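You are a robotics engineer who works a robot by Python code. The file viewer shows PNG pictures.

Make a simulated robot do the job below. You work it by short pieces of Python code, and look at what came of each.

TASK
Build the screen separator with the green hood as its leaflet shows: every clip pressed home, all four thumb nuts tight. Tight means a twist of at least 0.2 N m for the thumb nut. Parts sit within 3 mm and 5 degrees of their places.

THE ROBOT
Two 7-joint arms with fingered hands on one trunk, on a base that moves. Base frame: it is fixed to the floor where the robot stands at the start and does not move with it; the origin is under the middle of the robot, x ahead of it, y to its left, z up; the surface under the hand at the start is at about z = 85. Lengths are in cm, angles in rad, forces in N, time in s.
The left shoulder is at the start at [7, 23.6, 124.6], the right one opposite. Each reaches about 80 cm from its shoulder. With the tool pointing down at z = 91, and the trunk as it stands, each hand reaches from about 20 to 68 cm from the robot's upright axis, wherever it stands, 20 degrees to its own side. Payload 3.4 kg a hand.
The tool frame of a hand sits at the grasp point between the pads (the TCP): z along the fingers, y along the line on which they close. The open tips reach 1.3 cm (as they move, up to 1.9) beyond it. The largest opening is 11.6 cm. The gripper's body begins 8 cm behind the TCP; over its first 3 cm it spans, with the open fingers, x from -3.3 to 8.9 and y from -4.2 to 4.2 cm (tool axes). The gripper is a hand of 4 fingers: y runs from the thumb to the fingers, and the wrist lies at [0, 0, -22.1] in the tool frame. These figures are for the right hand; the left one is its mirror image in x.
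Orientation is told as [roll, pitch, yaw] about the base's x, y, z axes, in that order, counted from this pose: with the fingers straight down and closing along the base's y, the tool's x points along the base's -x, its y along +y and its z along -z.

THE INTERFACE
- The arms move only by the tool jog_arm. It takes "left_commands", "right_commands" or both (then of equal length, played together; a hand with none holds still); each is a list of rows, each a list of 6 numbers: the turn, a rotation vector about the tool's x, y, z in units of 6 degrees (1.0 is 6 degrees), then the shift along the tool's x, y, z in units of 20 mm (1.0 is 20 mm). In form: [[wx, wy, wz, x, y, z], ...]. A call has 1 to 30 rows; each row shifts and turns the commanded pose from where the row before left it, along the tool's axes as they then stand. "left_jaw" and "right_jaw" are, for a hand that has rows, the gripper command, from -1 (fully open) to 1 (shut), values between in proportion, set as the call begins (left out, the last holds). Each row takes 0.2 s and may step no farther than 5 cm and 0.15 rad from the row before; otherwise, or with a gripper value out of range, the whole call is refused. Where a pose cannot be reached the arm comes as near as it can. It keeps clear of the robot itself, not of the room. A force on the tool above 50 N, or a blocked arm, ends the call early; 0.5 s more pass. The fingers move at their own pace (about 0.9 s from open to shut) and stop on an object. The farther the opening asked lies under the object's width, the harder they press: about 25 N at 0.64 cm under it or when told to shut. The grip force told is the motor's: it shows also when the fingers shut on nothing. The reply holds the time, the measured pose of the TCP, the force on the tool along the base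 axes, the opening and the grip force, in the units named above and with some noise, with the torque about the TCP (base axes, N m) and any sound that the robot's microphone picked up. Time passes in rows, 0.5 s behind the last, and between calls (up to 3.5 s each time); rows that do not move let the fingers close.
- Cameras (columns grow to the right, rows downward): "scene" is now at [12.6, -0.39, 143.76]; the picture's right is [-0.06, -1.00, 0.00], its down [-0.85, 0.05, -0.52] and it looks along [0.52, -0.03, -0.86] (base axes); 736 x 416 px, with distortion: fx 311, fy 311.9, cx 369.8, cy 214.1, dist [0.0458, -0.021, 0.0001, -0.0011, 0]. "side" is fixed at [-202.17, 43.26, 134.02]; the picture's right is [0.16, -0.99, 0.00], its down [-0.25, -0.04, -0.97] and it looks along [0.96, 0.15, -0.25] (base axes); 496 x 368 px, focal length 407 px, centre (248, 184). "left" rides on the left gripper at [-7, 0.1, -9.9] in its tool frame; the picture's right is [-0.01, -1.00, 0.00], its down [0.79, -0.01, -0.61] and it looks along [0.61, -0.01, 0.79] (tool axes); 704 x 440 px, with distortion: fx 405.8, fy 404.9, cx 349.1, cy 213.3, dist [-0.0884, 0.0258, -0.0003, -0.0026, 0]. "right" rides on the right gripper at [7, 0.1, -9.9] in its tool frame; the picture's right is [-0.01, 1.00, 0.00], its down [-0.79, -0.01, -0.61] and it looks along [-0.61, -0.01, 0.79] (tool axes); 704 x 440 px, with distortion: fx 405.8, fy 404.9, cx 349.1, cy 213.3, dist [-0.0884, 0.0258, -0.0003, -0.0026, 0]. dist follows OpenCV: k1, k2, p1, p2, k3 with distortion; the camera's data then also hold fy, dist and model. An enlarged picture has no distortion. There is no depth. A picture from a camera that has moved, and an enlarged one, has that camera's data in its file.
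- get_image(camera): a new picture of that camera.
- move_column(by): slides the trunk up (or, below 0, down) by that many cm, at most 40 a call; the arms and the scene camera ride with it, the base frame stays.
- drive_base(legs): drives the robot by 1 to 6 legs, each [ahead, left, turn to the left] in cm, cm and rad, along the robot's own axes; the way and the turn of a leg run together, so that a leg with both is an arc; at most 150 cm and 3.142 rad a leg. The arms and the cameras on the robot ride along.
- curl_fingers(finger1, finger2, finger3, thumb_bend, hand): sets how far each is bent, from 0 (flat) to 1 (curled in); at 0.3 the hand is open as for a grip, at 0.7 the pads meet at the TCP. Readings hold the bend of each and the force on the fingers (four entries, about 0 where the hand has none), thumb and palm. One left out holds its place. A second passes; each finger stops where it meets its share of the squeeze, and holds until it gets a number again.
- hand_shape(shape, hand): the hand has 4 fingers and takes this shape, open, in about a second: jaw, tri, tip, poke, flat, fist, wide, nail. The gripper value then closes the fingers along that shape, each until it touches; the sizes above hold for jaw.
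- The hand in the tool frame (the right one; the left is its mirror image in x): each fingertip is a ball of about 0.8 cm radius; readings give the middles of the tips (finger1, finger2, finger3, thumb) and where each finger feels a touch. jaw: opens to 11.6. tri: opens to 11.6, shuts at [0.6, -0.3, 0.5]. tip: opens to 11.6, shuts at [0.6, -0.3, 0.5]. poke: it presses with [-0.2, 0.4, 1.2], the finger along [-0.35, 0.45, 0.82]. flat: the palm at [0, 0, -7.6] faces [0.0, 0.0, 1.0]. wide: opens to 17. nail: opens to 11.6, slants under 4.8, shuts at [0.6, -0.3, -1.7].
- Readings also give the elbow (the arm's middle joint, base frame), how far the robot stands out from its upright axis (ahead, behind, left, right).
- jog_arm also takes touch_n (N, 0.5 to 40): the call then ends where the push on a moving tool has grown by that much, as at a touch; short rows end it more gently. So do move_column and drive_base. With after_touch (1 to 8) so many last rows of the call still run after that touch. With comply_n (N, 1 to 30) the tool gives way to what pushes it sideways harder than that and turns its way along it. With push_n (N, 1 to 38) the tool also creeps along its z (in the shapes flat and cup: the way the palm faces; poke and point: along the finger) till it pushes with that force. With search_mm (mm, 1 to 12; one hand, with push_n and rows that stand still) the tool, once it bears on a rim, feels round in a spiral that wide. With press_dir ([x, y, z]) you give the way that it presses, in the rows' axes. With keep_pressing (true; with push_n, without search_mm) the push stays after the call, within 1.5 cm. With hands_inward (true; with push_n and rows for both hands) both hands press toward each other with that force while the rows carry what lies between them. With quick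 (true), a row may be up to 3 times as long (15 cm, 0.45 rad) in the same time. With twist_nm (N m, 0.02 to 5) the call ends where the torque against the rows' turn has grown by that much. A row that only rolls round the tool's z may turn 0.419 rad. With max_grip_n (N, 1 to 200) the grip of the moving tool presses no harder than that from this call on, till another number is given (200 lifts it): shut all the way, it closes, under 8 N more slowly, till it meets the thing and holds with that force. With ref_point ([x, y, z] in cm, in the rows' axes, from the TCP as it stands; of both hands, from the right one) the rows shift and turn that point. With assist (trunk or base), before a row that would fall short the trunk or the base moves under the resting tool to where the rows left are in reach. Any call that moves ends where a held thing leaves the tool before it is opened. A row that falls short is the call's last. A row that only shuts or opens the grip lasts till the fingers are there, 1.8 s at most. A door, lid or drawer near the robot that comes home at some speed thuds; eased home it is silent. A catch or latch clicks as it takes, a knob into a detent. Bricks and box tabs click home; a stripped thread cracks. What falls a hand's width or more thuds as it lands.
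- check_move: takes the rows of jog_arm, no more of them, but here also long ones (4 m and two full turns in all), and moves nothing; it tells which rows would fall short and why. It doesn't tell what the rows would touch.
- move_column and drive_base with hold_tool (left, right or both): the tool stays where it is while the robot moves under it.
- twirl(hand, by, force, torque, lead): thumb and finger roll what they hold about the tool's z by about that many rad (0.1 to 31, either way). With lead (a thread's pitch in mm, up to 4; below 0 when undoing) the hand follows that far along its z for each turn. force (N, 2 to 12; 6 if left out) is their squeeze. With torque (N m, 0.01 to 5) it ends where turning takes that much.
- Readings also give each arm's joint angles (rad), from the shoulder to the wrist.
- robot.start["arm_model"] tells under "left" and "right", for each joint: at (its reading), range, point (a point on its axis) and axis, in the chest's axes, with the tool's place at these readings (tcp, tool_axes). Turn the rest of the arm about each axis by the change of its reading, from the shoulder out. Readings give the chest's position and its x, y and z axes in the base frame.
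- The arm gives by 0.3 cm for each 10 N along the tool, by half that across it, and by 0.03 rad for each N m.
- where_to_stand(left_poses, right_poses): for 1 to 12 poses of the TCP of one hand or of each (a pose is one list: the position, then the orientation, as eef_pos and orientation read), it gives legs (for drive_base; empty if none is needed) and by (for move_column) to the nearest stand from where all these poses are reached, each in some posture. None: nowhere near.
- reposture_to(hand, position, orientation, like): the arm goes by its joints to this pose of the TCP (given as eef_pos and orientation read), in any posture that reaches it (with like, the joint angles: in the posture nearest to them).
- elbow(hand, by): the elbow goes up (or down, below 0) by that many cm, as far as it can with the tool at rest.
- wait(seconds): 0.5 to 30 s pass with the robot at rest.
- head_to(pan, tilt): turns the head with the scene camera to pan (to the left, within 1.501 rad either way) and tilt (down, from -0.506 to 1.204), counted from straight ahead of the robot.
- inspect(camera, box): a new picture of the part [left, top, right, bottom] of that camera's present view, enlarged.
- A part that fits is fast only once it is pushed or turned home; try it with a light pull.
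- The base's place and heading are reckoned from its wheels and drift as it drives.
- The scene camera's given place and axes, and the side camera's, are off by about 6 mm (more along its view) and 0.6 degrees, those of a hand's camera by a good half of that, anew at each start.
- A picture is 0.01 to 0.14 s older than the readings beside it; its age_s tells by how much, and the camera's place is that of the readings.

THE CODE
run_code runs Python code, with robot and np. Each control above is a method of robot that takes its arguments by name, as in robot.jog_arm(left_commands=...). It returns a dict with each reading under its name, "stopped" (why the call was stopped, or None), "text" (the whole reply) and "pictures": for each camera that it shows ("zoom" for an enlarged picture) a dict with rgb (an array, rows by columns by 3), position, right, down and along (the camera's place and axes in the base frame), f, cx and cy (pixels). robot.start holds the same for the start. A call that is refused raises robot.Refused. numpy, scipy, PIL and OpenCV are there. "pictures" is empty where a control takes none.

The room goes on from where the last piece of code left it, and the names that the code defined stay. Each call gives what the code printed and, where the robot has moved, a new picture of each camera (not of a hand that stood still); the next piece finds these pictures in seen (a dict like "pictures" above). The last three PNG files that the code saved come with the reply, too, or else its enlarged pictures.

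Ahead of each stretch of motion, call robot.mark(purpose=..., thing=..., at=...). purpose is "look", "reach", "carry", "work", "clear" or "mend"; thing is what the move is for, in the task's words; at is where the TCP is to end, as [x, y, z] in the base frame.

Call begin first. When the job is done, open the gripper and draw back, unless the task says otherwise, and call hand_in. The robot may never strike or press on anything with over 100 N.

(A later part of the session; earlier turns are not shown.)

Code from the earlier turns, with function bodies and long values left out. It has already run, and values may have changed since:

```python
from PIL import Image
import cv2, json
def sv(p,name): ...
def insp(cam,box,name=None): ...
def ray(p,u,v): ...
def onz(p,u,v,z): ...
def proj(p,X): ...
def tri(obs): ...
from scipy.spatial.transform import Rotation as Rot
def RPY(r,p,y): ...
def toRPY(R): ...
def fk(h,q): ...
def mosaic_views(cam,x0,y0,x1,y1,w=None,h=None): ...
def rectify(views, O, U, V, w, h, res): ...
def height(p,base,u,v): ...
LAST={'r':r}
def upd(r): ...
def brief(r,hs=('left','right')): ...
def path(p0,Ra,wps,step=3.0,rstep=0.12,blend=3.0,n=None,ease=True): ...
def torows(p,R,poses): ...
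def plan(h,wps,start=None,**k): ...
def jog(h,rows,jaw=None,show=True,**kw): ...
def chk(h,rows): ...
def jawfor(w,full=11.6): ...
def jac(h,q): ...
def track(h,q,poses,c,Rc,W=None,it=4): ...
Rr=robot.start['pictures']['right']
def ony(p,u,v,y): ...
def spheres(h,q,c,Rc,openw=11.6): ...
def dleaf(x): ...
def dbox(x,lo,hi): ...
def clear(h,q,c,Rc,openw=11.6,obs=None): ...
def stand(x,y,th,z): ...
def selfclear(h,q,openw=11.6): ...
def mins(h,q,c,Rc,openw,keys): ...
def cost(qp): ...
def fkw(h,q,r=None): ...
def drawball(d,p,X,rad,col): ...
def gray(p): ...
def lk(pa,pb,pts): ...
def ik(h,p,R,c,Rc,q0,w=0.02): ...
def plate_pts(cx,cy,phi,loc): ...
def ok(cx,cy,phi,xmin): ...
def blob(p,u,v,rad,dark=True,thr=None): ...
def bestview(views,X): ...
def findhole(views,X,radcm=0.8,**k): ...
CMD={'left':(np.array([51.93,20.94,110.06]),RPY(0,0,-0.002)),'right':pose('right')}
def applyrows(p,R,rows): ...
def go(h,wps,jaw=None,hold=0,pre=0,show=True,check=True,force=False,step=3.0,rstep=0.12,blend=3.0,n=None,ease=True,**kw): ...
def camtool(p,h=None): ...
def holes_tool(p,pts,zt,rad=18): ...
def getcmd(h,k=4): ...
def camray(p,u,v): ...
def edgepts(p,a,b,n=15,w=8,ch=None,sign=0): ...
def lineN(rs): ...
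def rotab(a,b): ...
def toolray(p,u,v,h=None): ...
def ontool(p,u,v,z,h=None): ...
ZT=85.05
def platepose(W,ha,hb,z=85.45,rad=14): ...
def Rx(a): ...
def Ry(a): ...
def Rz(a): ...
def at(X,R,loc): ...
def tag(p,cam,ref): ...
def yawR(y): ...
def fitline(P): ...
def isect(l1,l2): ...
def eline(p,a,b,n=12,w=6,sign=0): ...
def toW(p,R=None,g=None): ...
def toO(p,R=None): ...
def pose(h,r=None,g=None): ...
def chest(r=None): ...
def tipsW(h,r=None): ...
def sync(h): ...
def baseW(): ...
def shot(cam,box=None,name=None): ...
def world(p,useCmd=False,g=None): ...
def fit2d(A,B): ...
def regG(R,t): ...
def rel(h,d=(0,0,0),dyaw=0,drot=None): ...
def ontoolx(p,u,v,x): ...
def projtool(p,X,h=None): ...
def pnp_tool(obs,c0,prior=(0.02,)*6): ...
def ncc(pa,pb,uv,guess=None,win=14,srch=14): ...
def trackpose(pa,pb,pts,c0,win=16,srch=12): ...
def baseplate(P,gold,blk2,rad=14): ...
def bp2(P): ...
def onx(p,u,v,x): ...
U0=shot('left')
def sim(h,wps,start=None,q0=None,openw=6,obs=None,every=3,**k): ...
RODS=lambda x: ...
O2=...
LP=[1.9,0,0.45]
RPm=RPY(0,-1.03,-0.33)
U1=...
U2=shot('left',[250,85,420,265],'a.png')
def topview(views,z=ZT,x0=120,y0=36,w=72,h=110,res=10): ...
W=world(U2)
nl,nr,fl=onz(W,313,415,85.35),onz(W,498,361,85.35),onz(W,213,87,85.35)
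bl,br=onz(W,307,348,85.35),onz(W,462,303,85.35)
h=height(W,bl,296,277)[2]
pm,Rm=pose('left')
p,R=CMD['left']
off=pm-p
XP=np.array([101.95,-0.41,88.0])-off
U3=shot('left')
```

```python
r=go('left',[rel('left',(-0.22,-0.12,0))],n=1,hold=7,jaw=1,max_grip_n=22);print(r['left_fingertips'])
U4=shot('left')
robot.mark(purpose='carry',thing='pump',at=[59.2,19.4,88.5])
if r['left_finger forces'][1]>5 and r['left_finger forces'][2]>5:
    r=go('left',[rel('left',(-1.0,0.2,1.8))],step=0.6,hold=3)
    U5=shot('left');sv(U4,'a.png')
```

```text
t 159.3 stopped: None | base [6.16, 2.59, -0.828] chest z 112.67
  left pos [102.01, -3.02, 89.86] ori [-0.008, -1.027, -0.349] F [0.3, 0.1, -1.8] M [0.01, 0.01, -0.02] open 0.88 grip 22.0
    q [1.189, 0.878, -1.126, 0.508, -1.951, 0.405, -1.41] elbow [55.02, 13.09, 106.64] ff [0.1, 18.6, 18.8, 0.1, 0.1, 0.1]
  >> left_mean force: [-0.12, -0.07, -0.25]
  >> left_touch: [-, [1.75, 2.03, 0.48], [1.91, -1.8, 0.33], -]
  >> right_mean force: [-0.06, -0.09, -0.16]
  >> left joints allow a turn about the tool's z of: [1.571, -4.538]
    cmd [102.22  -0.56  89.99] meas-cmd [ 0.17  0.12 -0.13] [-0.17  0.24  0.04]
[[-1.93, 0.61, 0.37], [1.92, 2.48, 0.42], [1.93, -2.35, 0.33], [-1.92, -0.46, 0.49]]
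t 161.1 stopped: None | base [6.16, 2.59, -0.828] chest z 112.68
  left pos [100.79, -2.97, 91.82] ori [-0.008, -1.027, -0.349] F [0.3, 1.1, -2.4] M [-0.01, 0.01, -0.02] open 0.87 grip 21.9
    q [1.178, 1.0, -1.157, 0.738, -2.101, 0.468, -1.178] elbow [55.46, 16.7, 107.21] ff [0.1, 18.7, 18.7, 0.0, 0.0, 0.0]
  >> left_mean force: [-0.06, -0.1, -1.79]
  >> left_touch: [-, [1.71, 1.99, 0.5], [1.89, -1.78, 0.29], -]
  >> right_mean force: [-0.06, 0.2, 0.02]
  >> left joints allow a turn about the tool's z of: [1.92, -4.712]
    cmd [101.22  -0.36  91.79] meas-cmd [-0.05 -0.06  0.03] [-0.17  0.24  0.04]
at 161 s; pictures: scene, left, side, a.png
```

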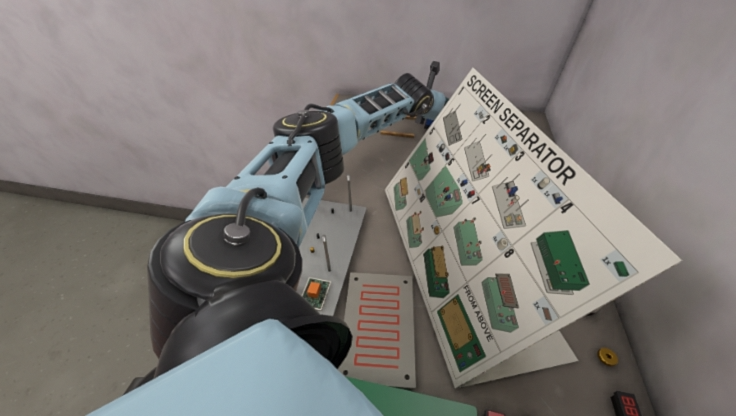

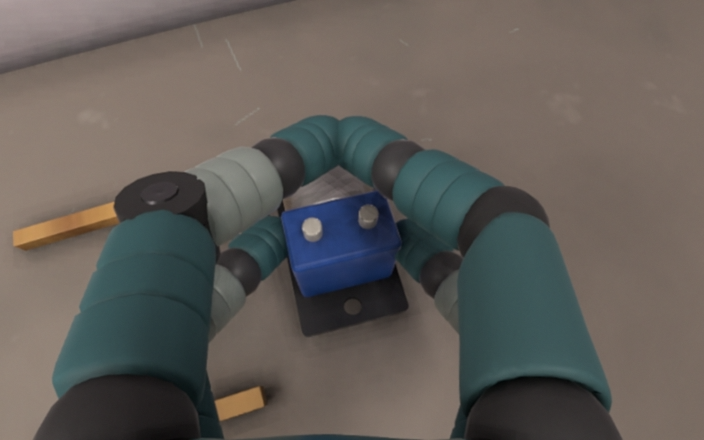

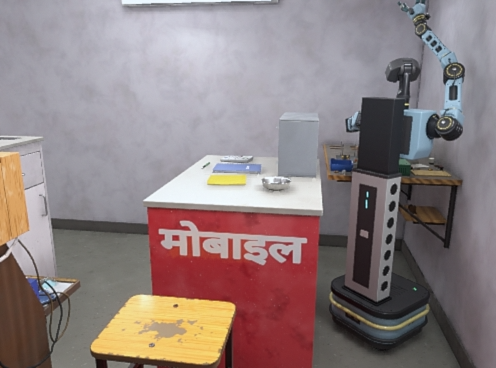

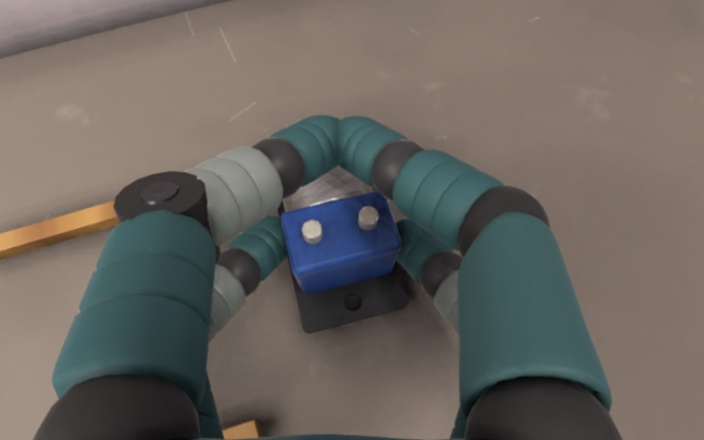

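```python
Rs=RPY(0,-1.03,-0.42)
wps=[([98.3,1.2,94],RPm),([92,10.5,94.5],RPY(0,-1.03,-0.36)),([82,22,93],Rs),at([79.5,24.5,88.5],Rs,LP)]
o=sim('left',wps,obs=O2,step=2.2,openw=3.5)
r=go('left',wps,step=2.2,blend=2.5)
r=go('left',[rel('left',(0,0,-1.0))],step=0.2,ease=False,touch_n=3)
U6=shot('left')
```

```text
0 [100.39   0.09  92.42] [ 1.16  1.07 -1.16  0.86 -2.16  0.49 -1.08] el [ 55.04  19.96 107.47] err 0.0 {'leaf': (3.2, 'wrist'), 'rods': (5.5, 'fore'), 'table': (4.7, 'tip'), 'batten': (4.8, 'tip')}
3 [96.41  3.99 94.15] [ 1.07  1.35 -1.16  1.24 -2.24  0.53 -0.87] el [ 52.89  27.06 109.46] err 0.0 {'leaf': (5.4, 'wrist'), 'rods': (7.4, 'fore'), 'table': (6.4, 'tip'), 'batten': (5.2, 'tip')}
6 [92.9   9.12 94.39] [ 0.99  1.59 -1.2   1.47 -2.21  0.44 -0.78] el [ 49.78  32.15 112.33] err 0.0 {'leaf': (8.8, 'flange'), 'rods': (8.0, 'fore'), 'table': (6.6, 'tip'), 'batten': (6.1, 'tip')}
9 [89.01 13.94 94.05] [ 0.94  1.82 -1.29  1.64 -2.23  0.3  -0.68] el [ 46.12  35.62 115.55] err 0.0 {'leaf': (10.6, 'knuckle'), 'rods': (6.7, 'wrist'), 'table': (6.3, 'tip'), 'batten': (8.5, 'tip')}
12 [84.95 18.61 93.44] [ 0.97  2.01 -1.44  1.77 -2.3   0.15 -0.6 ] el [ 42.15  37.97 117.96] err 0.0 {'leaf': (11.3, 'knuckle'), 'rods': (4.3, 'wrist'), 'table': (5.7, 'tip'), 'batten': (13.1, 'tip')}
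15 [81.17 22.95 91.82] [ 1.07  2.15 -1.63  1.84 -2.37  0.03 -0.61] el [ 38.45  39.67 118.42] err 0.0 {'leaf': (13.2, 'knuckle'), 'rods': (3.2, 'flange'), 'table': (4.1, 'tip'), 'batten': (16.6, 'tip')}
17 [80.04 24.26 90.36] [ 1.16  2.17 -1.73  1.84 -2.4   0.   -0.63] el [ 37.37  40.27 117.43] err 0.0 {'leaf': (13.6, 'knuckle'), 'rods': (2.8, 'flange'), 'table': (2.6, 'tip'), 'batten': (17.6, 'tip')}
t 167.5 stopped: None | base [6.16, 2.59, -0.828] chest z 112.46
  left pos [80.1, 22.08, 90.33] ori [0.007, -1.027, -0.45] F [-0.4, 0.2, -1.8] M [-0.02, 0.02, 0.02] open 0.83 grip 22.6
    q [1.164, 2.171, -1.731, 1.843, -2.337, 0.009, -0.702] elbow [37.88, 39.21, 117.62] ff [0.0, 18.6, 18.8, 0.0, 0.0, 0.0]
  >> left_touch: [-, [1.74, 1.86, 0.56], [1.92, -1.87, 0.3], -]
  >> left joints allow a turn about the tool's z of: [2.793, -6.283]
    cmd [80.04 24.26 90.36] meas-cmd [-0.21 -0.19 -0.03] [0.26 0.07 0.14]
t 169.3 stopped: stopped in row 5 (left hand): the force on the tool changed by as much as was asked; the commanded pose now lies on the row's line, as far along as the tool got | base [6.16, 2.59, -0.828] chest z 112.56
  left pos [80.22, 22.31, 89.87] ori [0.005, -1.027, -0.45] F [-0.1, -0.3, 0.9] M [-0.06, -0.03, 0.03] open 0.84 grip 21.7
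    q [1.206, 2.164, -1.766, 1.836, -2.346, 0.014, -0.714] elbow [38.21, 39.1, 116.71] ff [0.0, 19.0, 19.3, 0.0, 0.0, 0.0]
  >> left_touch: [-, [1.81, 1.85, 0.46], [1.83, -1.87, 0.32], -]
  >> left joints allow a turn about the tool's z of: [2.793, -6.283]
  >> stopped in row 5 (left hand): the force on the tool changed by as much as was asked; the commanded pose now lies on the row's line, as far along as the tool got
at 170 s; pictures: scene, left, side
```

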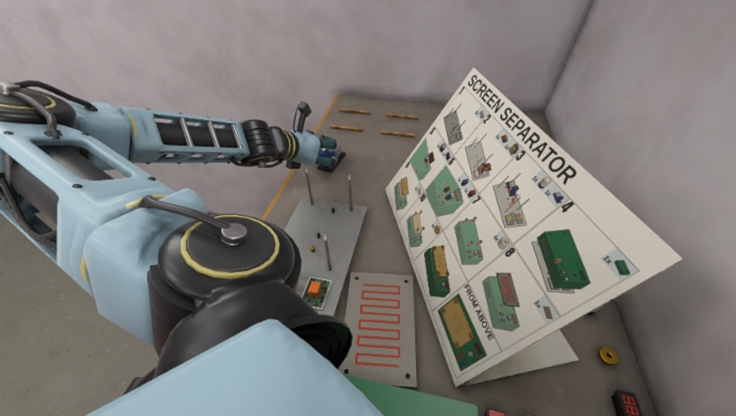

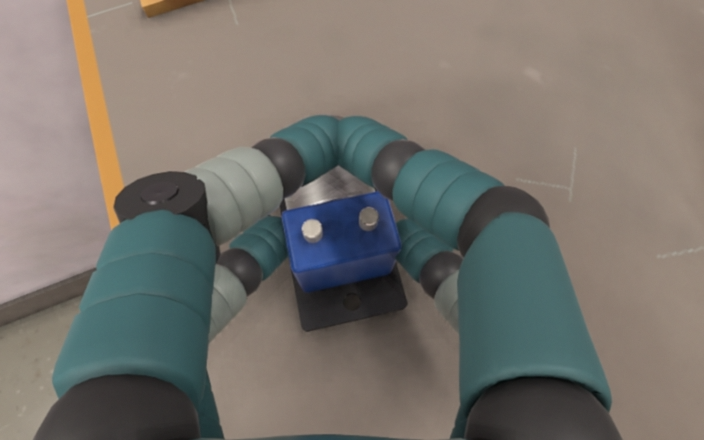

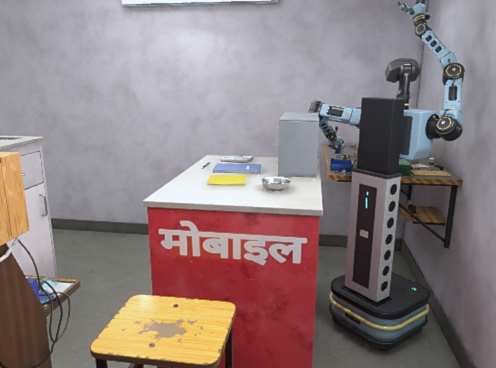

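```python
W=world(U6);a,b=onz(W,302,329,85.35),onz(W,409,307,85.35);d=a-b;yP=np.arctan2(d[1],d[0])-np.pi/2;print(a,b,np.linalg.norm(d),yP)
mid=(a+b)/2;ux=np.array([np.cos(yP),np.sin(yP),0]);cP=mid+ux*4.25;print(cP)
robot.mark(purpose='reach',thing='pump',at=[round(cP[0],1),round(cP[1],1),87.7])
r=go('left',[rel('left',(0,0,0.8)),([cP[0]-.6,cP[1],91.5],RPY(0,-0.5,(yP-.42)/2)),([cP[0],cP[1],91.5],yawR(yP))],jaw=jawfor(6.0),pre=2,step=1.5,rstep=0.11,blend=.5,hold=1)
V0=shot('left');V1=shot('left',[255,20,435,230],'a.png')
```

```text
[77.55 27.05 85.35] [76.67 22.96 85.35] 4.18353140193547 -0.21068770525052805
[81.26 24.12 85.35]
t 174.8 stopped: None | base [6.16, 2.59, -0.828] chest z 112.37
  left pos [81.65, 22.17, 91.36] ori [0.004, 0.005, -0.238] F [0.0, 1.6, -1.1] M [0.02, 0.01, 0.0] open 5.96 grip 0.1
    q [-0.948, 2.513, -0.915, 0.995, -2.656, -1.173, 0.967] elbow [53.86, 12.65, 123.15] ff [0.0, 0.0, 0.1, 0.0, 0.0, 0.0]
  >> left joints allow a turn about the tool's z of: [4.014, -2.094]
    cmd [81.26 24.12 91.5 ] meas-cmd [ 0.11  0.09 -0.14] [ 0.28  0.23 -0.05]
at 175 s; pictures: scene, left, side, a.png
```

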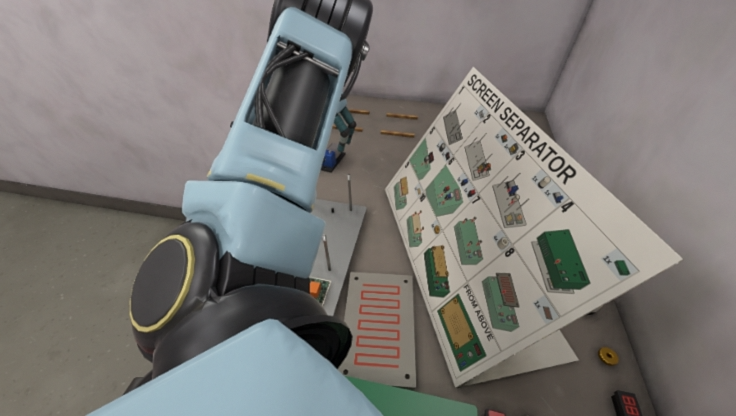

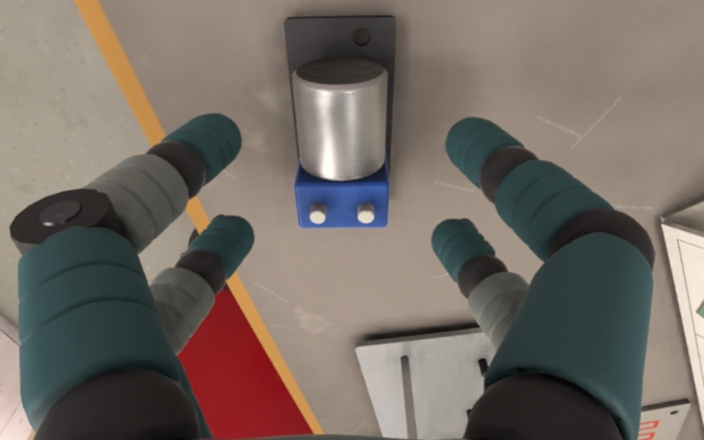

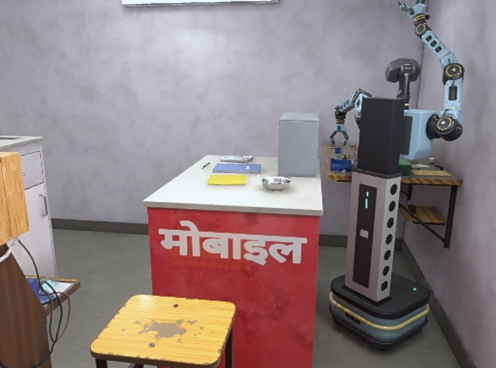

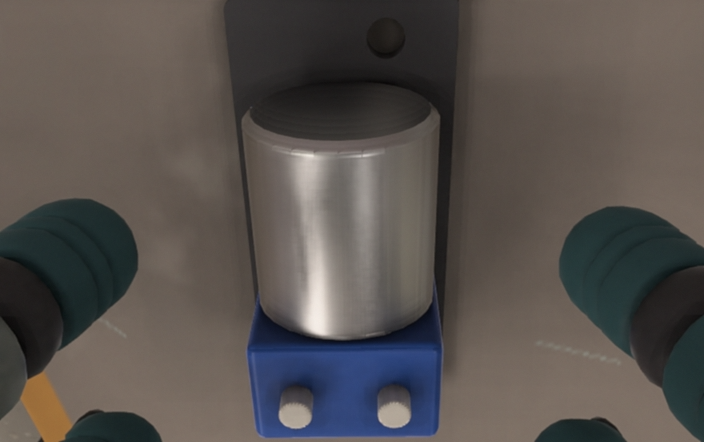

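```python
wps=[([81.26,24.12,87.7],yawR(yP)),([81,24,99],yawR(yP)),([70,20,101],yawR(-0.01)),([59.2,19.4,100],yawR(-0.01)),([59.2,19.4,88.5],yawR(-0.01))]
p,R=CMD['left'];chk('left',torows(p,R,path(p,R,wps,step=3)))
o=sim('left',wps,obs=O2,step=3,openw=3.5)
c,Rc=chest()
for q0 in([1.2,2.1,-1.5,1.0,-1.6,1.3,-0.8],[1.2,1.7,-1.3,1.0,-1.6,1.3,-0.8],[0.3,2.3,-1.5,1.0,-2.5,-1.2,1]):
    q,e=ik('left',*CMD['left'],c,Rc,np.array(q0));print(q,e,c+Rc@fk('left',q)[2][3])
print(LAST['r']['text'])
```

```text
left hand would fall short: row 6, 7, 8, 9, 10, 11, 12, 13 (row 6: joint 2, 5 at its end (1 is at the shoulder); short by 0.6 cm and 0.0 rad; another posture of the arm reaches the last pose; with assist the robot looks for a place from which the rows are in reach)
left fingertips at the last pose, as now bent (base frame): [[61.4, 21.7, 88.0], [57.6, 21.9, 88.0], [57.3, 14.2, 88.1], [61.1, 14.1, 88.0]]
0 [81.26 24.12 89.87] [-0.98  2.5  -0.89  1.   -2.65 -1.14  0.96] el [ 54.22  14.53 122.31] err 0.0 {'leaf': (14.2, 'knuckle'), 'rods': (13.0, 'palm'), 'table': (3.5, 'tip'), 'batten': (15.0, 'tip')}
3 [81.11 24.05 94.42] [-0.89  2.54 -0.96  1.   -2.67 -1.22  0.97] el [ 53.29  14.35 124.43] err 0.0 {'leaf': (15.8, 'tip'), 'rods': (13.2, 'knuckle'), 'table': (8.1, 'tip'), 'batten': (16.5, 'tip')}
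6 [77.01 22.55 99.73] [-0.63  2.57 -1.    1.3  -2.8  -1.18  1.08] el [ 50.45  16.62 128.92] err 6.24 {'leaf': (15.8, 'tip'), 'rods': (7.2, 'tip'), 'table': (8.0, 'tip'), 'batten': (22.5, 'tip')}
9 [ 68.66  20.02 100.79] [-0.3   2.57 -0.92  1.77 -2.86 -1.04  1.38] el [ 46.26  20.8  132.53] err 10.59 {'leaf': (8.6, 'tip'), 'rods': (0.1, 'knuckle'), 'table': (4.4, 'tip'), 'batten': (25.4, 'cam')}
12 [60.42 19.47 99.53] [-0.07  2.57 -0.91  2.08 -2.86 -1.03  1.51] el [ 42.92  24.2  133.84] err 13.54 {'leaf': (6.5, 'tip'), 'rods': (-0.1, 'cam'), 'table': (5.3, 'tip'), 'batten': (31.6, 'cam')}
15 [59.2  19.4  91.76] [-0.23  2.57 -0.91  2.23 -2.86 -0.68  1.37] el [ 45.3   21.76 133.03] err 11.83 {'leaf': (7.0, 'tip'), 'rods': (0.5, 'tip'), 'table': (-2.0, 'tip'), 'batten': (33.2, 'cam')}
17 [59.2 19.4 88.5] [-0.32  2.57 -0.9   2.24 -2.86 -0.54  1.3 ] el [ 46.53  20.47 132.39] err 9.61 {'leaf': (8.3, 'knuckle'), 'rods': (1.2, 'cam'), 'table': (-4.3, 'tip'), 'batten': (32.8, 'cam')}
[ 1.41  1.5  -1.34  0.99 -1.62  1.62 -1.49] 4.57866197457409e-05 [ 51.4   30.14 112.17]
[ 1.32  1.49 -1.23  0.99 -1.64  1.63 -1.49] 3.591936226851792e-05 [ 51.41  30.13 112.  ]
[-0.91  2.49 -0.86  0.99 -2.74 -1.16  1.01] 4.029869028643364e-05 [ 53.77  15.2  123.39]
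time: 174.8
left_eef_pos: [81.65, 22.17, 91.36]
left_orientation: [0.004, 0.005, -0.238]
left_force: [0.0, 1.6, -1.1]
left_moment: [0.02, 0.01, 0.0]
left_opening: 5.96
left_gripper_force: 0.1
left_shape: tip
left_bend: [0.5, 0.49, 0.49, 0.5]
left_finger forces: [0.0, 0.0, 0.1, 0.0, 0.0, 0.0]
left_fingertips: [[-1.88, 3.85, 0.51], [1.85, 3.92, 0.56], [1.9, -3.82, 0.4], [-1.89, -3.82, 0.52]]
left_joint angles: [-0.948, 2.513, -0.915, 0.995, -2.656, -1.173, 0.967]
left_elbow: [53.86, 12.65, 123.15]
right_eef_pos: [37.47, -6.33, 176.23]
right_orientation: [-2.584, -0.106, 2.161]
right_force: [0.1, 1.0, 0.7]
right_moment: [0.01, 0.0, 0.02]
right_opening: 11.61
right_gripper_force: 0.1
right_shape: jaw
right_bend: [0.3, 0.3, 0.3, 0.3]
right_finger forces: [0.0, 0.1, 0.1, 0.0, 0.0, 0.1]
right_fingertips: [[1.9, 6.62, 0.46], [-1.93, 6.66, 0.5], [-1.87, -6.59, 0.42], [1.95, -6.57, 0.43]]
right_joint angles: [2.615, -0.188, -1.166, 0.723, 2.724, 0.305, 2.813]
right_elbow: [7.78, -21.86, 135.82]
left joints allow a turn about the tool's z of: [4.014, -2.094]
trunk travel left (down, up): [-63.2, 30.8]
robot x, y, heading: [6.16, 2.59, -0.828]
stands out: [45.5, 26.3, 75.3, 29.5]
chest position: [6.83, 2.99, 112.37]
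chest axes: [[0.6777, -0.7353, -0.0021], [0.7353, 0.6777, -0.0023], [0.0031, 0.0001, 1.0]]
head pan, tilt: [0.998, 0.799]
at 175 s; pictures: scene, side
```

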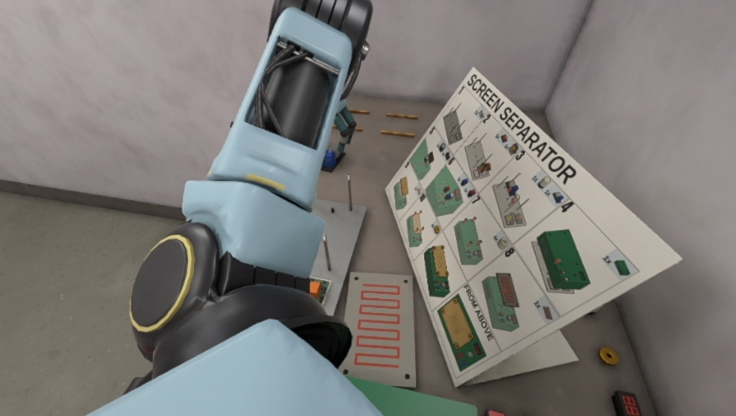

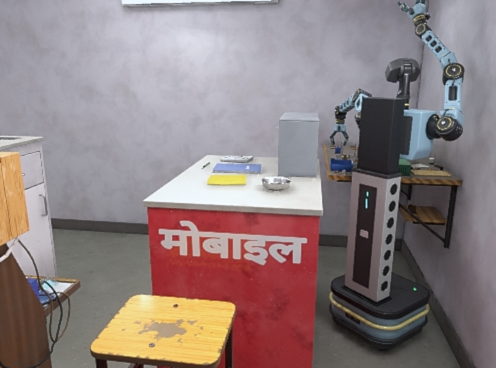

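```python
def simjoint(h,qa,qb,c,Rc,obs=None,openw=6,n=9):
    for t in np.linspace(0,1,n):
        q=np.array(qa)+(np.array(qb)-qa)*t;p,R,P=fk(h,q);print(round(t,2),c+Rc@p,'el',c+Rc@P[3],clear(h,q,c,Rc,openw,obs))
c2=c+[0,0,10];qa=np.array(LAST['r']['left_joint angles'])
qb,e=ik('left',[81.26,24.12,98],yawR(yP),c2,Rc,np.array([1.0,1.55,-1.3,1,-1.6,1.5,-1.4]));print(qb,e)
simjoint('left',qa,qb,c2,Rc,O2)
```

```text
[ 1.15  1.49 -1.17  0.99 -1.59  1.53 -1.49] 8.526131563789549e-06
0.0 [ 81.16  24.39 101.41] el [ 53.94  14.45 133.01] {'leaf': (17.7, 'tip'), 'rods': (14.5, 'tip'), 'table': (15.0, 'tip'), 'batten': (20.4, 'tip')}
0.12 [ 89.58  28.12 107.36] el [ 52.26  19.83 135.39] {'leaf': (25.8, 'tip'), 'rods': (23.9, 'knuckle'), 'table': (20.1, 'tip'), 'batten': (23.4, 'tip')}
0.25 [ 94.52  34.98 113.27] el [ 50.32  24.98 135.76] {'leaf': (34.7, 'upper'), 'rods': (28.3, 'upper'), 'table': (25.2, 'tip'), 'batten': (29.7, 'tip')}
0.38 [ 95.49  43.32 115.8 ] el [ 48.61  29.35 134.31] {'leaf': (35.6, 'upper'), 'rods': (28.2, 'upper'), 'table': (35.3, 'upper'), 'batten': (36.5, 'tip')}
0.5 [ 93.56  49.84 113.27] el [ 47.53  32.46 131.55] {'leaf': (35.9, 'upper'), 'rods': (27.7, 'upper'), 'table': (34.6, 'upper'), 'batten': (39.5, 'knuckle')}
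0.62 [ 90.47  51.32 106.83] el [ 47.33  34.05 128.14] {'leaf': (35.9, 'upper'), 'rods': (24.7, 'wrist'), 'table': (33.7, 'upper'), 'batten': (37.3, 'knuckle')}
0.75 [87.44 46.36 99.87] el [ 48.05  34.05 124.84] {'leaf': (33.2, 'wrist'), 'rods': (21.8, 'fore'), 'table': (32.9, 'upper'), 'batten': (31.1, 'knuckle')}
0.88 [84.61 36.18 96.18] el [ 49.51  32.63 122.38] {'leaf': (26.5, 'knuckle'), 'rods': (18.3, 'palm'), 'table': (8.5, 'tip'), 'batten': (21.9, 'tip')}
1.0 [81.26 24.12 98.  ] el [ 51.38  30.14 121.32] {'leaf': (16.1, 'tip'), 'rods': (13.8, 'tip'), 'table': (11.7, 'tip'), 'batten': (18.1, 'tip')}
at 175 s; pictures: none, as the robot has not moved
```

```python
def repost(h,q=None,pw=None,Rw=None,show=True):
    if pw is None: pw,Rw=fkw(h,q)
    po,Ro=toO(pw,Rw)
    r=upd(robot.reposture_to(hand=h,position=[float(x) for x in po],orientation=[float(x) for x in toRPY(Ro)],like=[float(x) for x in q]));sync(h)
    if show: brief(r,(h,))
    return r
robot.mark(purpose='mend',thing='left arm posture, for the pump',at=[81.3,24.1,98])
r=upd(robot.move_column(by=10.0));sync('left');sync('right')
qa=np.array(r['left_joint angles']);qm=qa+(qb-qa)*0.56
r=repost('left',qm)
r=repost('left',qb,np.array([81.26,24.12,98]),yawR(yP));print(CMD['left'][0],toRPY(CMD['left'][1]))
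p,R=CMD['left'];chk('left',torows(p,R,path(p,R,wps,step=3)))
```

```text
t 179.1 stopped: None | base [6.16, 2.58, -0.828] chest z 122.46
  left pos [93.24, 48.68, 110.65] ori [0.501, -1.041, -0.046] F [0.8, 0.6, 0.5] M [-0.02, 0.0, -0.02] open 5.97 grip 0.1
    q [0.218, 1.948, -1.063, 0.998, -2.056, 0.328, -0.394] elbow [47.67, 31.81, 130.63] ff [0.0, 0.1, 0.0, 0.0, 0.0, 0.0]
t 181.1 stopped: None | base [6.16, 2.59, -0.828] chest z 122.69
  left pos [81.53, 22.12, 97.91] ori [0.006, -0.001, -0.237] F [0.6, -0.5, -0.2] M [-0.04, 0.01, 0.01] open 5.97 grip 0.1
    q [0.923, 1.492, -0.932, 1.004, -1.613, 1.536, -1.485] elbow [51.57, 28.68, 121.49] ff [0.0, 0.1, 0.1, 0.1, 0.0, 0.0]
[81.25 24.1  98.02] [-0.   -0.   -0.21]
every row is in reach
left fingertips at the last pose, as now bent (base frame): [[61.4, 21.7, 88.0], [57.6, 22.0, 88.0], [57.3, 14.3, 88.1], [61.1, 14.1, 88.0]]
at 181 s; pictures: scene, right, left, side
```

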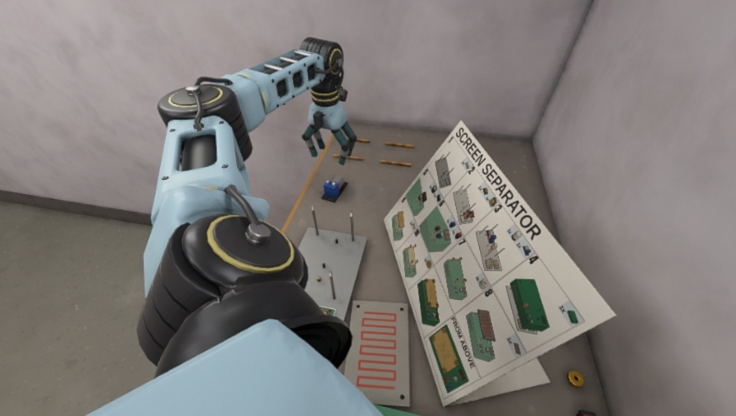

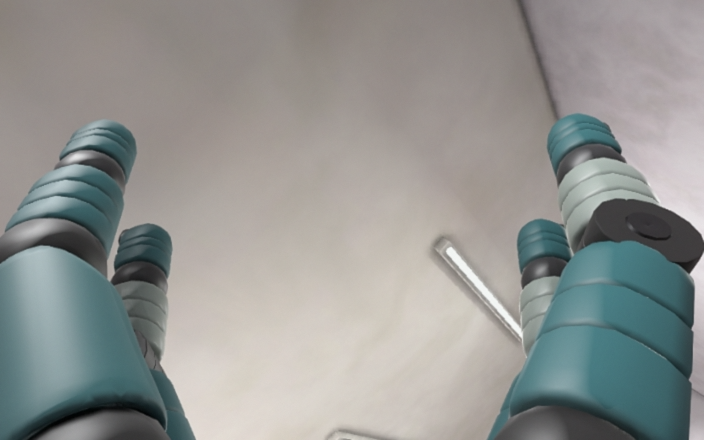

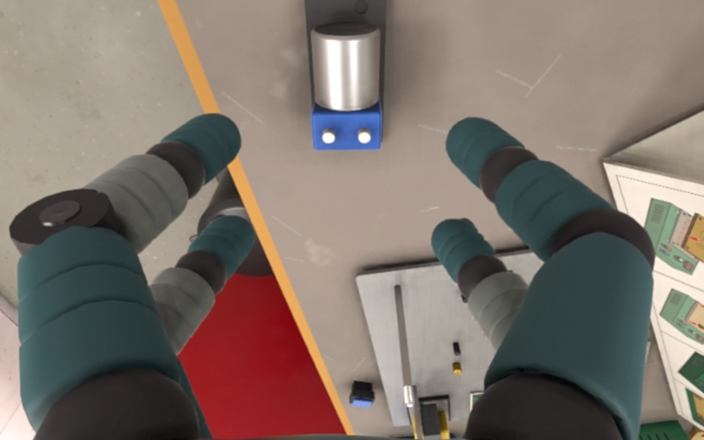

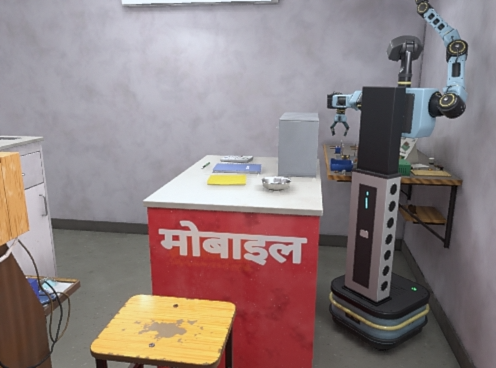

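```python
W=world(V0);W1=world(V1)
a,b=onz(W,285,19,85.35),onz(W,396,17,85.35);d=a-b;y2=np.arctan2(d[1],d[0])-np.pi/2;print(a,b,np.linalg.norm(d),y2)
h2=onz(W1,386,37,85.35);ux=np.array([np.cos(y2),np.sin(y2),0]);uy=np.array([-ux[1],ux[0],0]);m=(a+b)/2;print('hole2',h2,(h2-m)@ux,(h2-m)@uy,'dia',40/W1['f']*(h2-W1['position'])@W1['along'])
n1,n2=onz(W1,296,410,89.8),onz(W1,394,408,89.8);print('nozzles',n1,n2,((n1+n2)/2-m)@ux)
for z in(86.8,87.0,87.2):
    l,rr=onz(W1,242,122,z),onz(W1,440,116,z);print('motor',z,np.linalg.norm(l-rr),((l+rr)/2-m)@ux,((l+rr)/2-m)@uy)
cP=m-ux*4.3;print(cP)
robot.mark(purpose='reach',thing='pump',at=[round(cP[0],1),round(cP[1],1),87.3])
r=go('left',[([cP[0],cP[1],90],yawR(y2)),([cP[0],cP[1],87.3],yawR(y2))],step=1.8,blend=1,hold=1,jaw=jawfor(5.0))
V2=shot('left')
r=go('left',[],hold=6,jaw=1,max_grip_n=12);print(r['left_fingertips'])
V3=shot('left',[255,0,435,112],'a.png')
```

```text
[85.73 25.56 85.35] [84.99 21.55 85.35] 4.078342710380764 -0.18265012110986079
hole2 [84.55 22.92 85.35] -0.6750838745572024 -0.7703059069492356 dia 0.7198280394582036
nozzles [79.91 25.44 89.8 ] [79.62 23.76 89.8 ] -5.687821247064466
motor 86.8 3.4388974602244375 -1.6484786754968874 0.037984330198484496
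motor 87.0 3.391441828384207 -1.5819214591005297 0.02999012829252296
motor 87.2 3.3439861965439848 -1.515364242704173 0.021995926386564862
[81.13 24.33 85.35]
t 183.2 stopped: None | base [6.16, 2.59, -0.828] chest z 122.69
  left pos [81.36, 22.42, 87.28] ori [-0.002, 0.005, -0.211] F [0.9, 0.5, 0.3] M [-0.01, 0.02, -0.01] open 4.96 grip 0.0
    q [0.749, 1.372, -1.012, 0.85, -1.513, 1.286, -1.529] elbow [52.13, 26.55, 117.77] ff [0.1, 0.1, 0.0, 0.0, 0.1, 0.1]
  >> left joints allow a turn about the tool's z of: [1.396, -4.538]
    cmd [81.13 24.33 87.3 ] meas-cmd [-0.05  0.11 -0.02] [-0.06  0.3  -0.11]
t 185.7 stopped: None | base [6.16, 2.59, -0.828] chest z 122.69
  left pos [81.35, 22.41, 87.27] ori [-0.001, 0.005, -0.211] F [-0.8, 0.3, -0.6] M [0.04, -0.01, 0.0] open 3.09 grip 12.3
    q [0.749, 1.372, -1.012, 0.852, -1.515, 1.286, -1.527] elbow [52.13, 26.55, 117.77] ff [10.4, 10.3, 9.5, 0.1, 11.4, 0.0]
  >> left_mean force: [-0.08, 0.02, -0.01]
  >> left_touch: [[-1.91, 1.67, 0.27], [1.84, 1.83, 0.39], [1.86, -1.96, 0.44], [-1.93, -1.68, 0.33]]
  >> right_mean force: [0.02, -0.1, 0.02]
  >> left joints allow a turn about the tool's z of: [1.396, -4.538]
    cmd [81.13 24.33 87.3 ] meas-cmd [-0.06  0.1  -0.03] [-0.    0.29 -0.11]
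[[-1.94, 2.21, 0.37], [1.83, 2.31, 0.43], [1.87, -2.47, 0.42], [-1.88, -2.16, 0.4]]
at 186 s; pictures: scene, left, side, a.png
```

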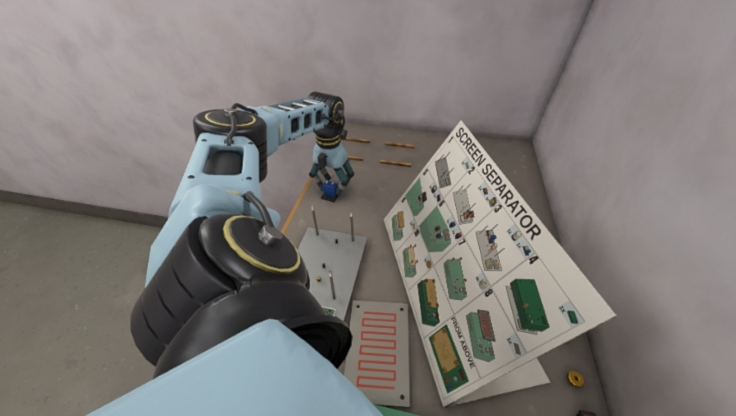

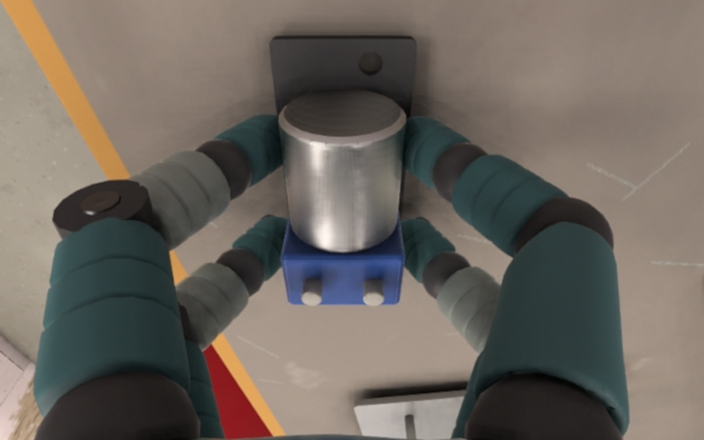

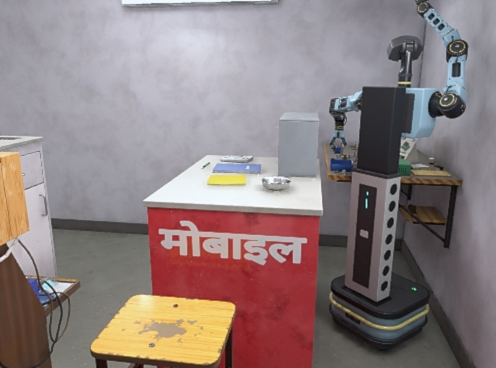

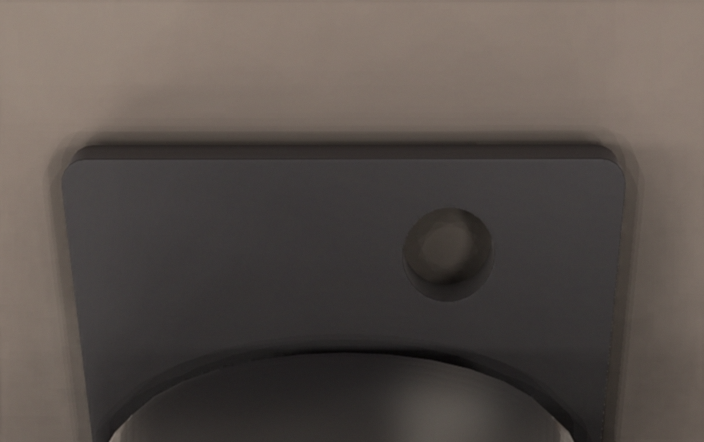

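```python
ln=eline(V3,(90,159),(600,158),w=5);ll=eline(V3,(63,190),(88,420),w=5);lr=eline(V3,(624,190),(604,420),w=5)
zt=1.85;a,b=ontool(V3,*isect(ln,ll),zt),ontool(V3,*isect(ln,lr),zt);H2t=ontool(V3,447,255,zt);print(a,b,np.linalg.norm(a-b),H2t)
for l in(ll,lr): u,v=ontool(V3,*l[0],zt),ontool(V3,*(l[0]+l[1]*50),zt);print('side slope',(v-u)[1]/(v-u)[0])
print('end slope',(a-b)[0]/(a-b)[1])
BO=np.array([48.75,19.48,0]);by=-0.015
pin2=BO+Rz(by)@[14.05,-0.8,0];Rb=yawR(by)
tcp=pin2-Rb@H2t;print(tcp)
robot.mark(purpose='carry',thing='pump',at=[round(tcp[0],1),round(tcp[1],1),88.1])
r=go('left',[([80.5,24,93],yawR(y2)),([73,21.5,100],yawR(-0.08)),([tcp[0]+2,tcp[1],100],Rb),([tcp[0],tcp[1],97],Rb),([tcp[0],tcp[1],93],Rb)],step=2.4,blend=2,hold=1)
X0=shot('left');X1=shot('left',[255,0,435,112],'a.png')
```

```text
[-4.28  2.1   1.85] [-4.33 -2.08  1.85] 4.179424215537834 [-3.62 -0.78  1.85]
side slope -0.015270759985496117
side slope -0.018108949547133584
end slope 0.011691714588008903
[59.17 19.3   1.85]
t 189.9 stopped: None | base [6.16, 2.59, -0.828] chest z 122.71
  left pos [59.26, 17.72, 93.25] ori [0.003, -0.002, -0.041] F [0.2, -1.1, -2.4] M [-0.03, 0.02, 0.03] open 3.09 grip 12.3
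    q [0.763, 2.129, -1.299, 2.196, -1.487, 0.984, -0.684] elbow [41.54, 36.32, 131.98] ff [10.4, 10.1, 9.4, 0.0, 11.2, 0.0]
  >> left_touch: [[-1.92, 1.64, 0.3], [1.8, 1.66, 0.44], [1.89, -1.94, 0.43], [-1.92, -1.58, 0.29]]
  >> left joints allow a turn about the tool's z of: [2.269, -3.665]
    cmd [59.17 19.3  93.  ] meas-cmd [-0.06 -0.14  0.25] [ 0.17 -0.12  0.03]
at 190 s; pictures: scene, left, side, a.png
```

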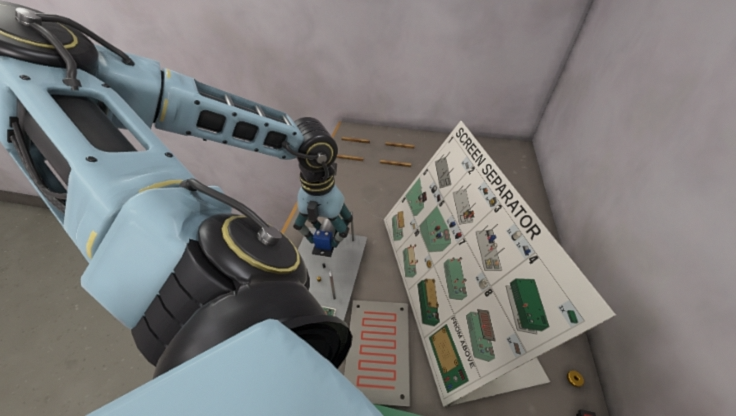

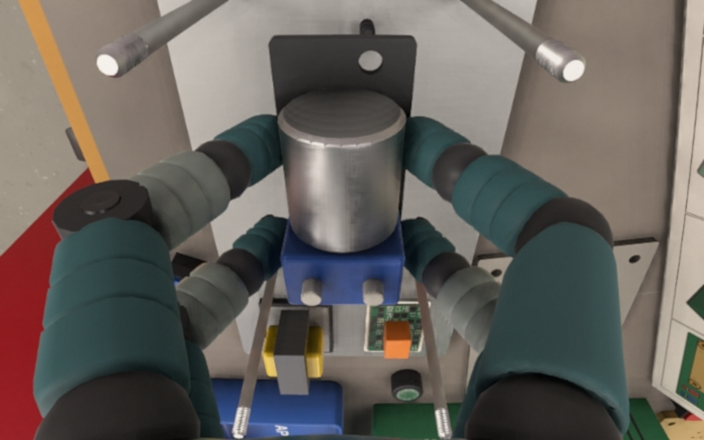

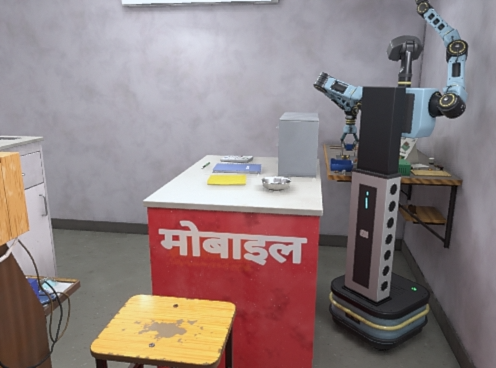

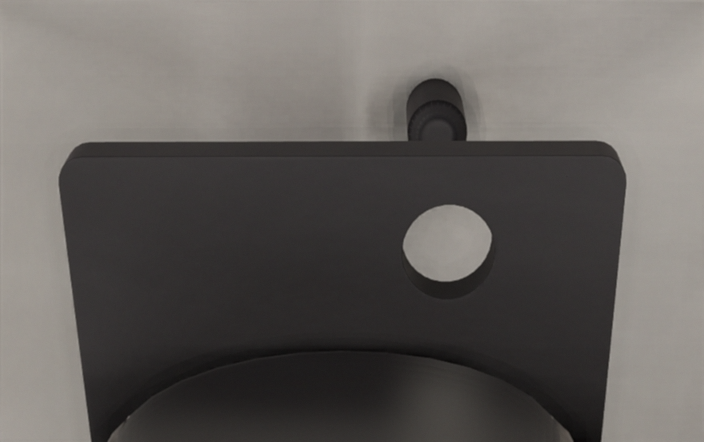

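```python
Xa=shot('left',[50,30,168,104]);Xb=shot('left',[515,33,633,107]);Xc=shot('left',[220,340,470,440])
Image.fromarray(np.vstack([np.hstack([Xa['rgb'],Xb['rgb']]),np.hstack([Xc['rgb'],Xc['rgb']*0])])).save('a.png')
def tipblob(P,base,uv,rad=110):
    X=ontool(base,*uv,0);u,v=projtool(P,X)[0];return blob(P,u,v,rad,dark=False,thr=.7)[0]
ta,tb=tipblob(Xa,X0,(107,65)),tipblob(Xb,X0,(573,70));print(ta,tb)
for z in(-2.5,-2.4,-2.3):
    a,b=ontool(Xa,*ta,z),ontool(Xb,*tb,z);print(z,a,b,np.linalg.norm(a-b),(a-b)[0]/(a-b)[1])
ln=eline(X1,(90,156),(600,155),w=5);ll=eline(X1,(60,190),(87,420),w=5);lr=eline(X1,(625,190),(606,420),w=5)
for zt in(1.8,1.85,1.9):
    a,b=ontool(X1,*isect(ln,ll),zt),ontool(X1,*isect(ln,lr),zt);print(a,b,np.linalg.norm(a-b),ontool(X1,448,252,zt))
for l in(ll,lr): u,v=ontool(X1,*l[0],zt),ontool(X1,*(l[0]+l[1]*50),zt);print('side slope',(v-u)[1]/(v-u)[0])
print('pin top',ontool(X1,437,132,93.25-86.94),'pin foot',ontool(X1,434,107,93.25-85.82))
print('tool',toRPY(pose('left')[1]))
```

```text
[346.96 212.58] [341.79 227.88]
-2.5 [-4.92  4.33 -2.5 ] [-4.92 -4.4  -2.5 ] 8.72366442246584 -8.909706277746694e-05
-2.4 [-4.89  4.39 -2.4 ] [-4.89 -4.45 -2.4 ] 8.840447078723747 -8.909706277730503e-05
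-2.3 [-4.86  4.45 -2.3 ] [-4.86 -4.51 -2.3 ] 8.95722973498166 -8.909706277734561e-05
[-4.31  2.11  1.8 ] [-4.36 -2.07  1.8 ] 4.181953216388699 [-3.66 -0.78  1.8 ]
[-4.29  2.12  1.85] [-4.35 -2.08  1.85] 4.199718523170297 [-3.65 -0.79  1.85]
[-4.28  2.13  1.9 ] [-4.34 -2.09  1.9 ] 4.217483829951899 [-3.63 -0.79  1.9 ]
side slope -0.019597410758396695
side slope -0.009338947285081872
pin top [-3.49 -0.85  6.31] pin foot [-3.48 -0.85  7.43]
tool [ 0.   -0.   -0.01]
at 190 s; pictures: a.png
```

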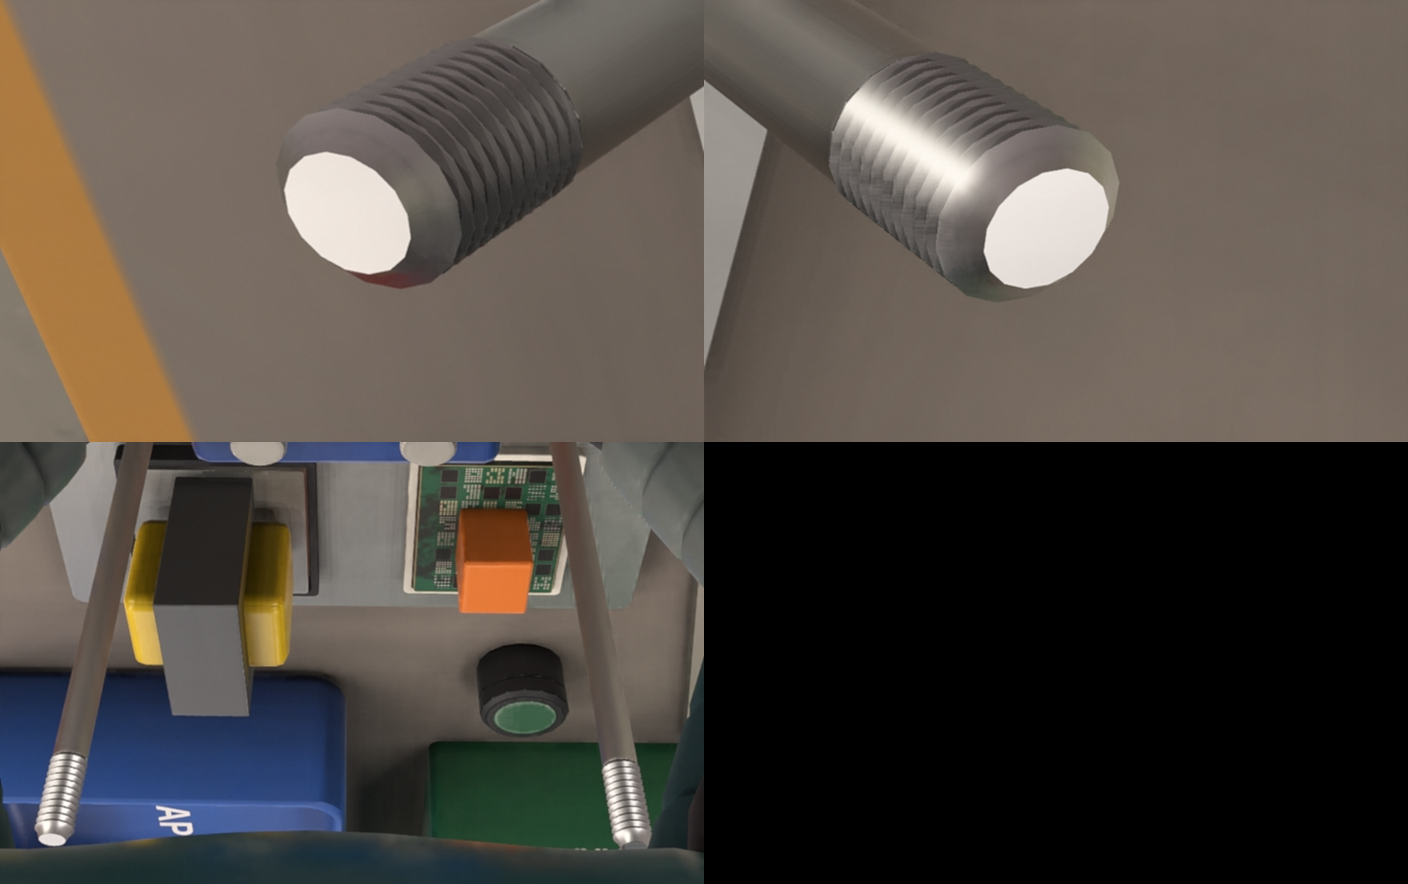

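```python
a,b=ontool(Xc,52,397,-2.43),ontool(Xc,632,404,-2.43);print('near tips',a,b,np.linalg.norm(a-b),'yaw',((a+b)[1]/2+0.03)/15.4)
def shift_tool(h,d,loc=(0,0,0),rot=(0,0,0),dz=0):
    p,R=CMD[h];X=p+R@np.array(loc,float)+R@np.array(d,float);X[2]=(p+R@np.array(loc,float))[2]+dz
    return at(X,R@Rot.from_rotvec(rot).as_matrix(),loc)
w=shift_tool('left',(0.13,-0.05,0),(-3.645,-0.79,1.85),(0,0,0.013),dz=-3.65)
r=go('left',[w],step=1.1,hold=1)
X2=shot('left',[310,15,428,89],'a.png');X3=shot('left')
```

```text
near tips [10.55  4.38 -2.43] [10.57 -4.42 -2.43] 8.791675589478924 yaw 0.0006616122663665768
t 191.3 stopped: None | base [6.16, 2.59, -0.828] chest z 122.61
  left pos [59.28, 17.69, 89.47] ori [0.003, 0.0, -0.049] F [-0.5, 0.4, 0.7] M [0.04, 0.09, 0.01] open 3.06 grip 12.2
    q [0.738, 2.044, -1.372, 2.15, -1.573, 0.911, -0.648] elbow [43.36, 35.57, 130.29] ff [10.8, 10.7, 9.8, 0.0, 11.5, 0.0]
  >> left_touch: [[-1.87, 1.69, 0.28], [1.85, 1.69, 0.42], [1.94, -1.88, 0.32], [-1.88, -1.54, 0.25]]
  >> left joints allow a turn about the tool's z of: [2.269, -3.665]
    cmd [59.05 19.3  89.35] meas-cmd [ 0.08 -0.17  0.12] [ 0.17 -0.    0.31]
at 191 s; pictures: scene, left, side, a.png
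```

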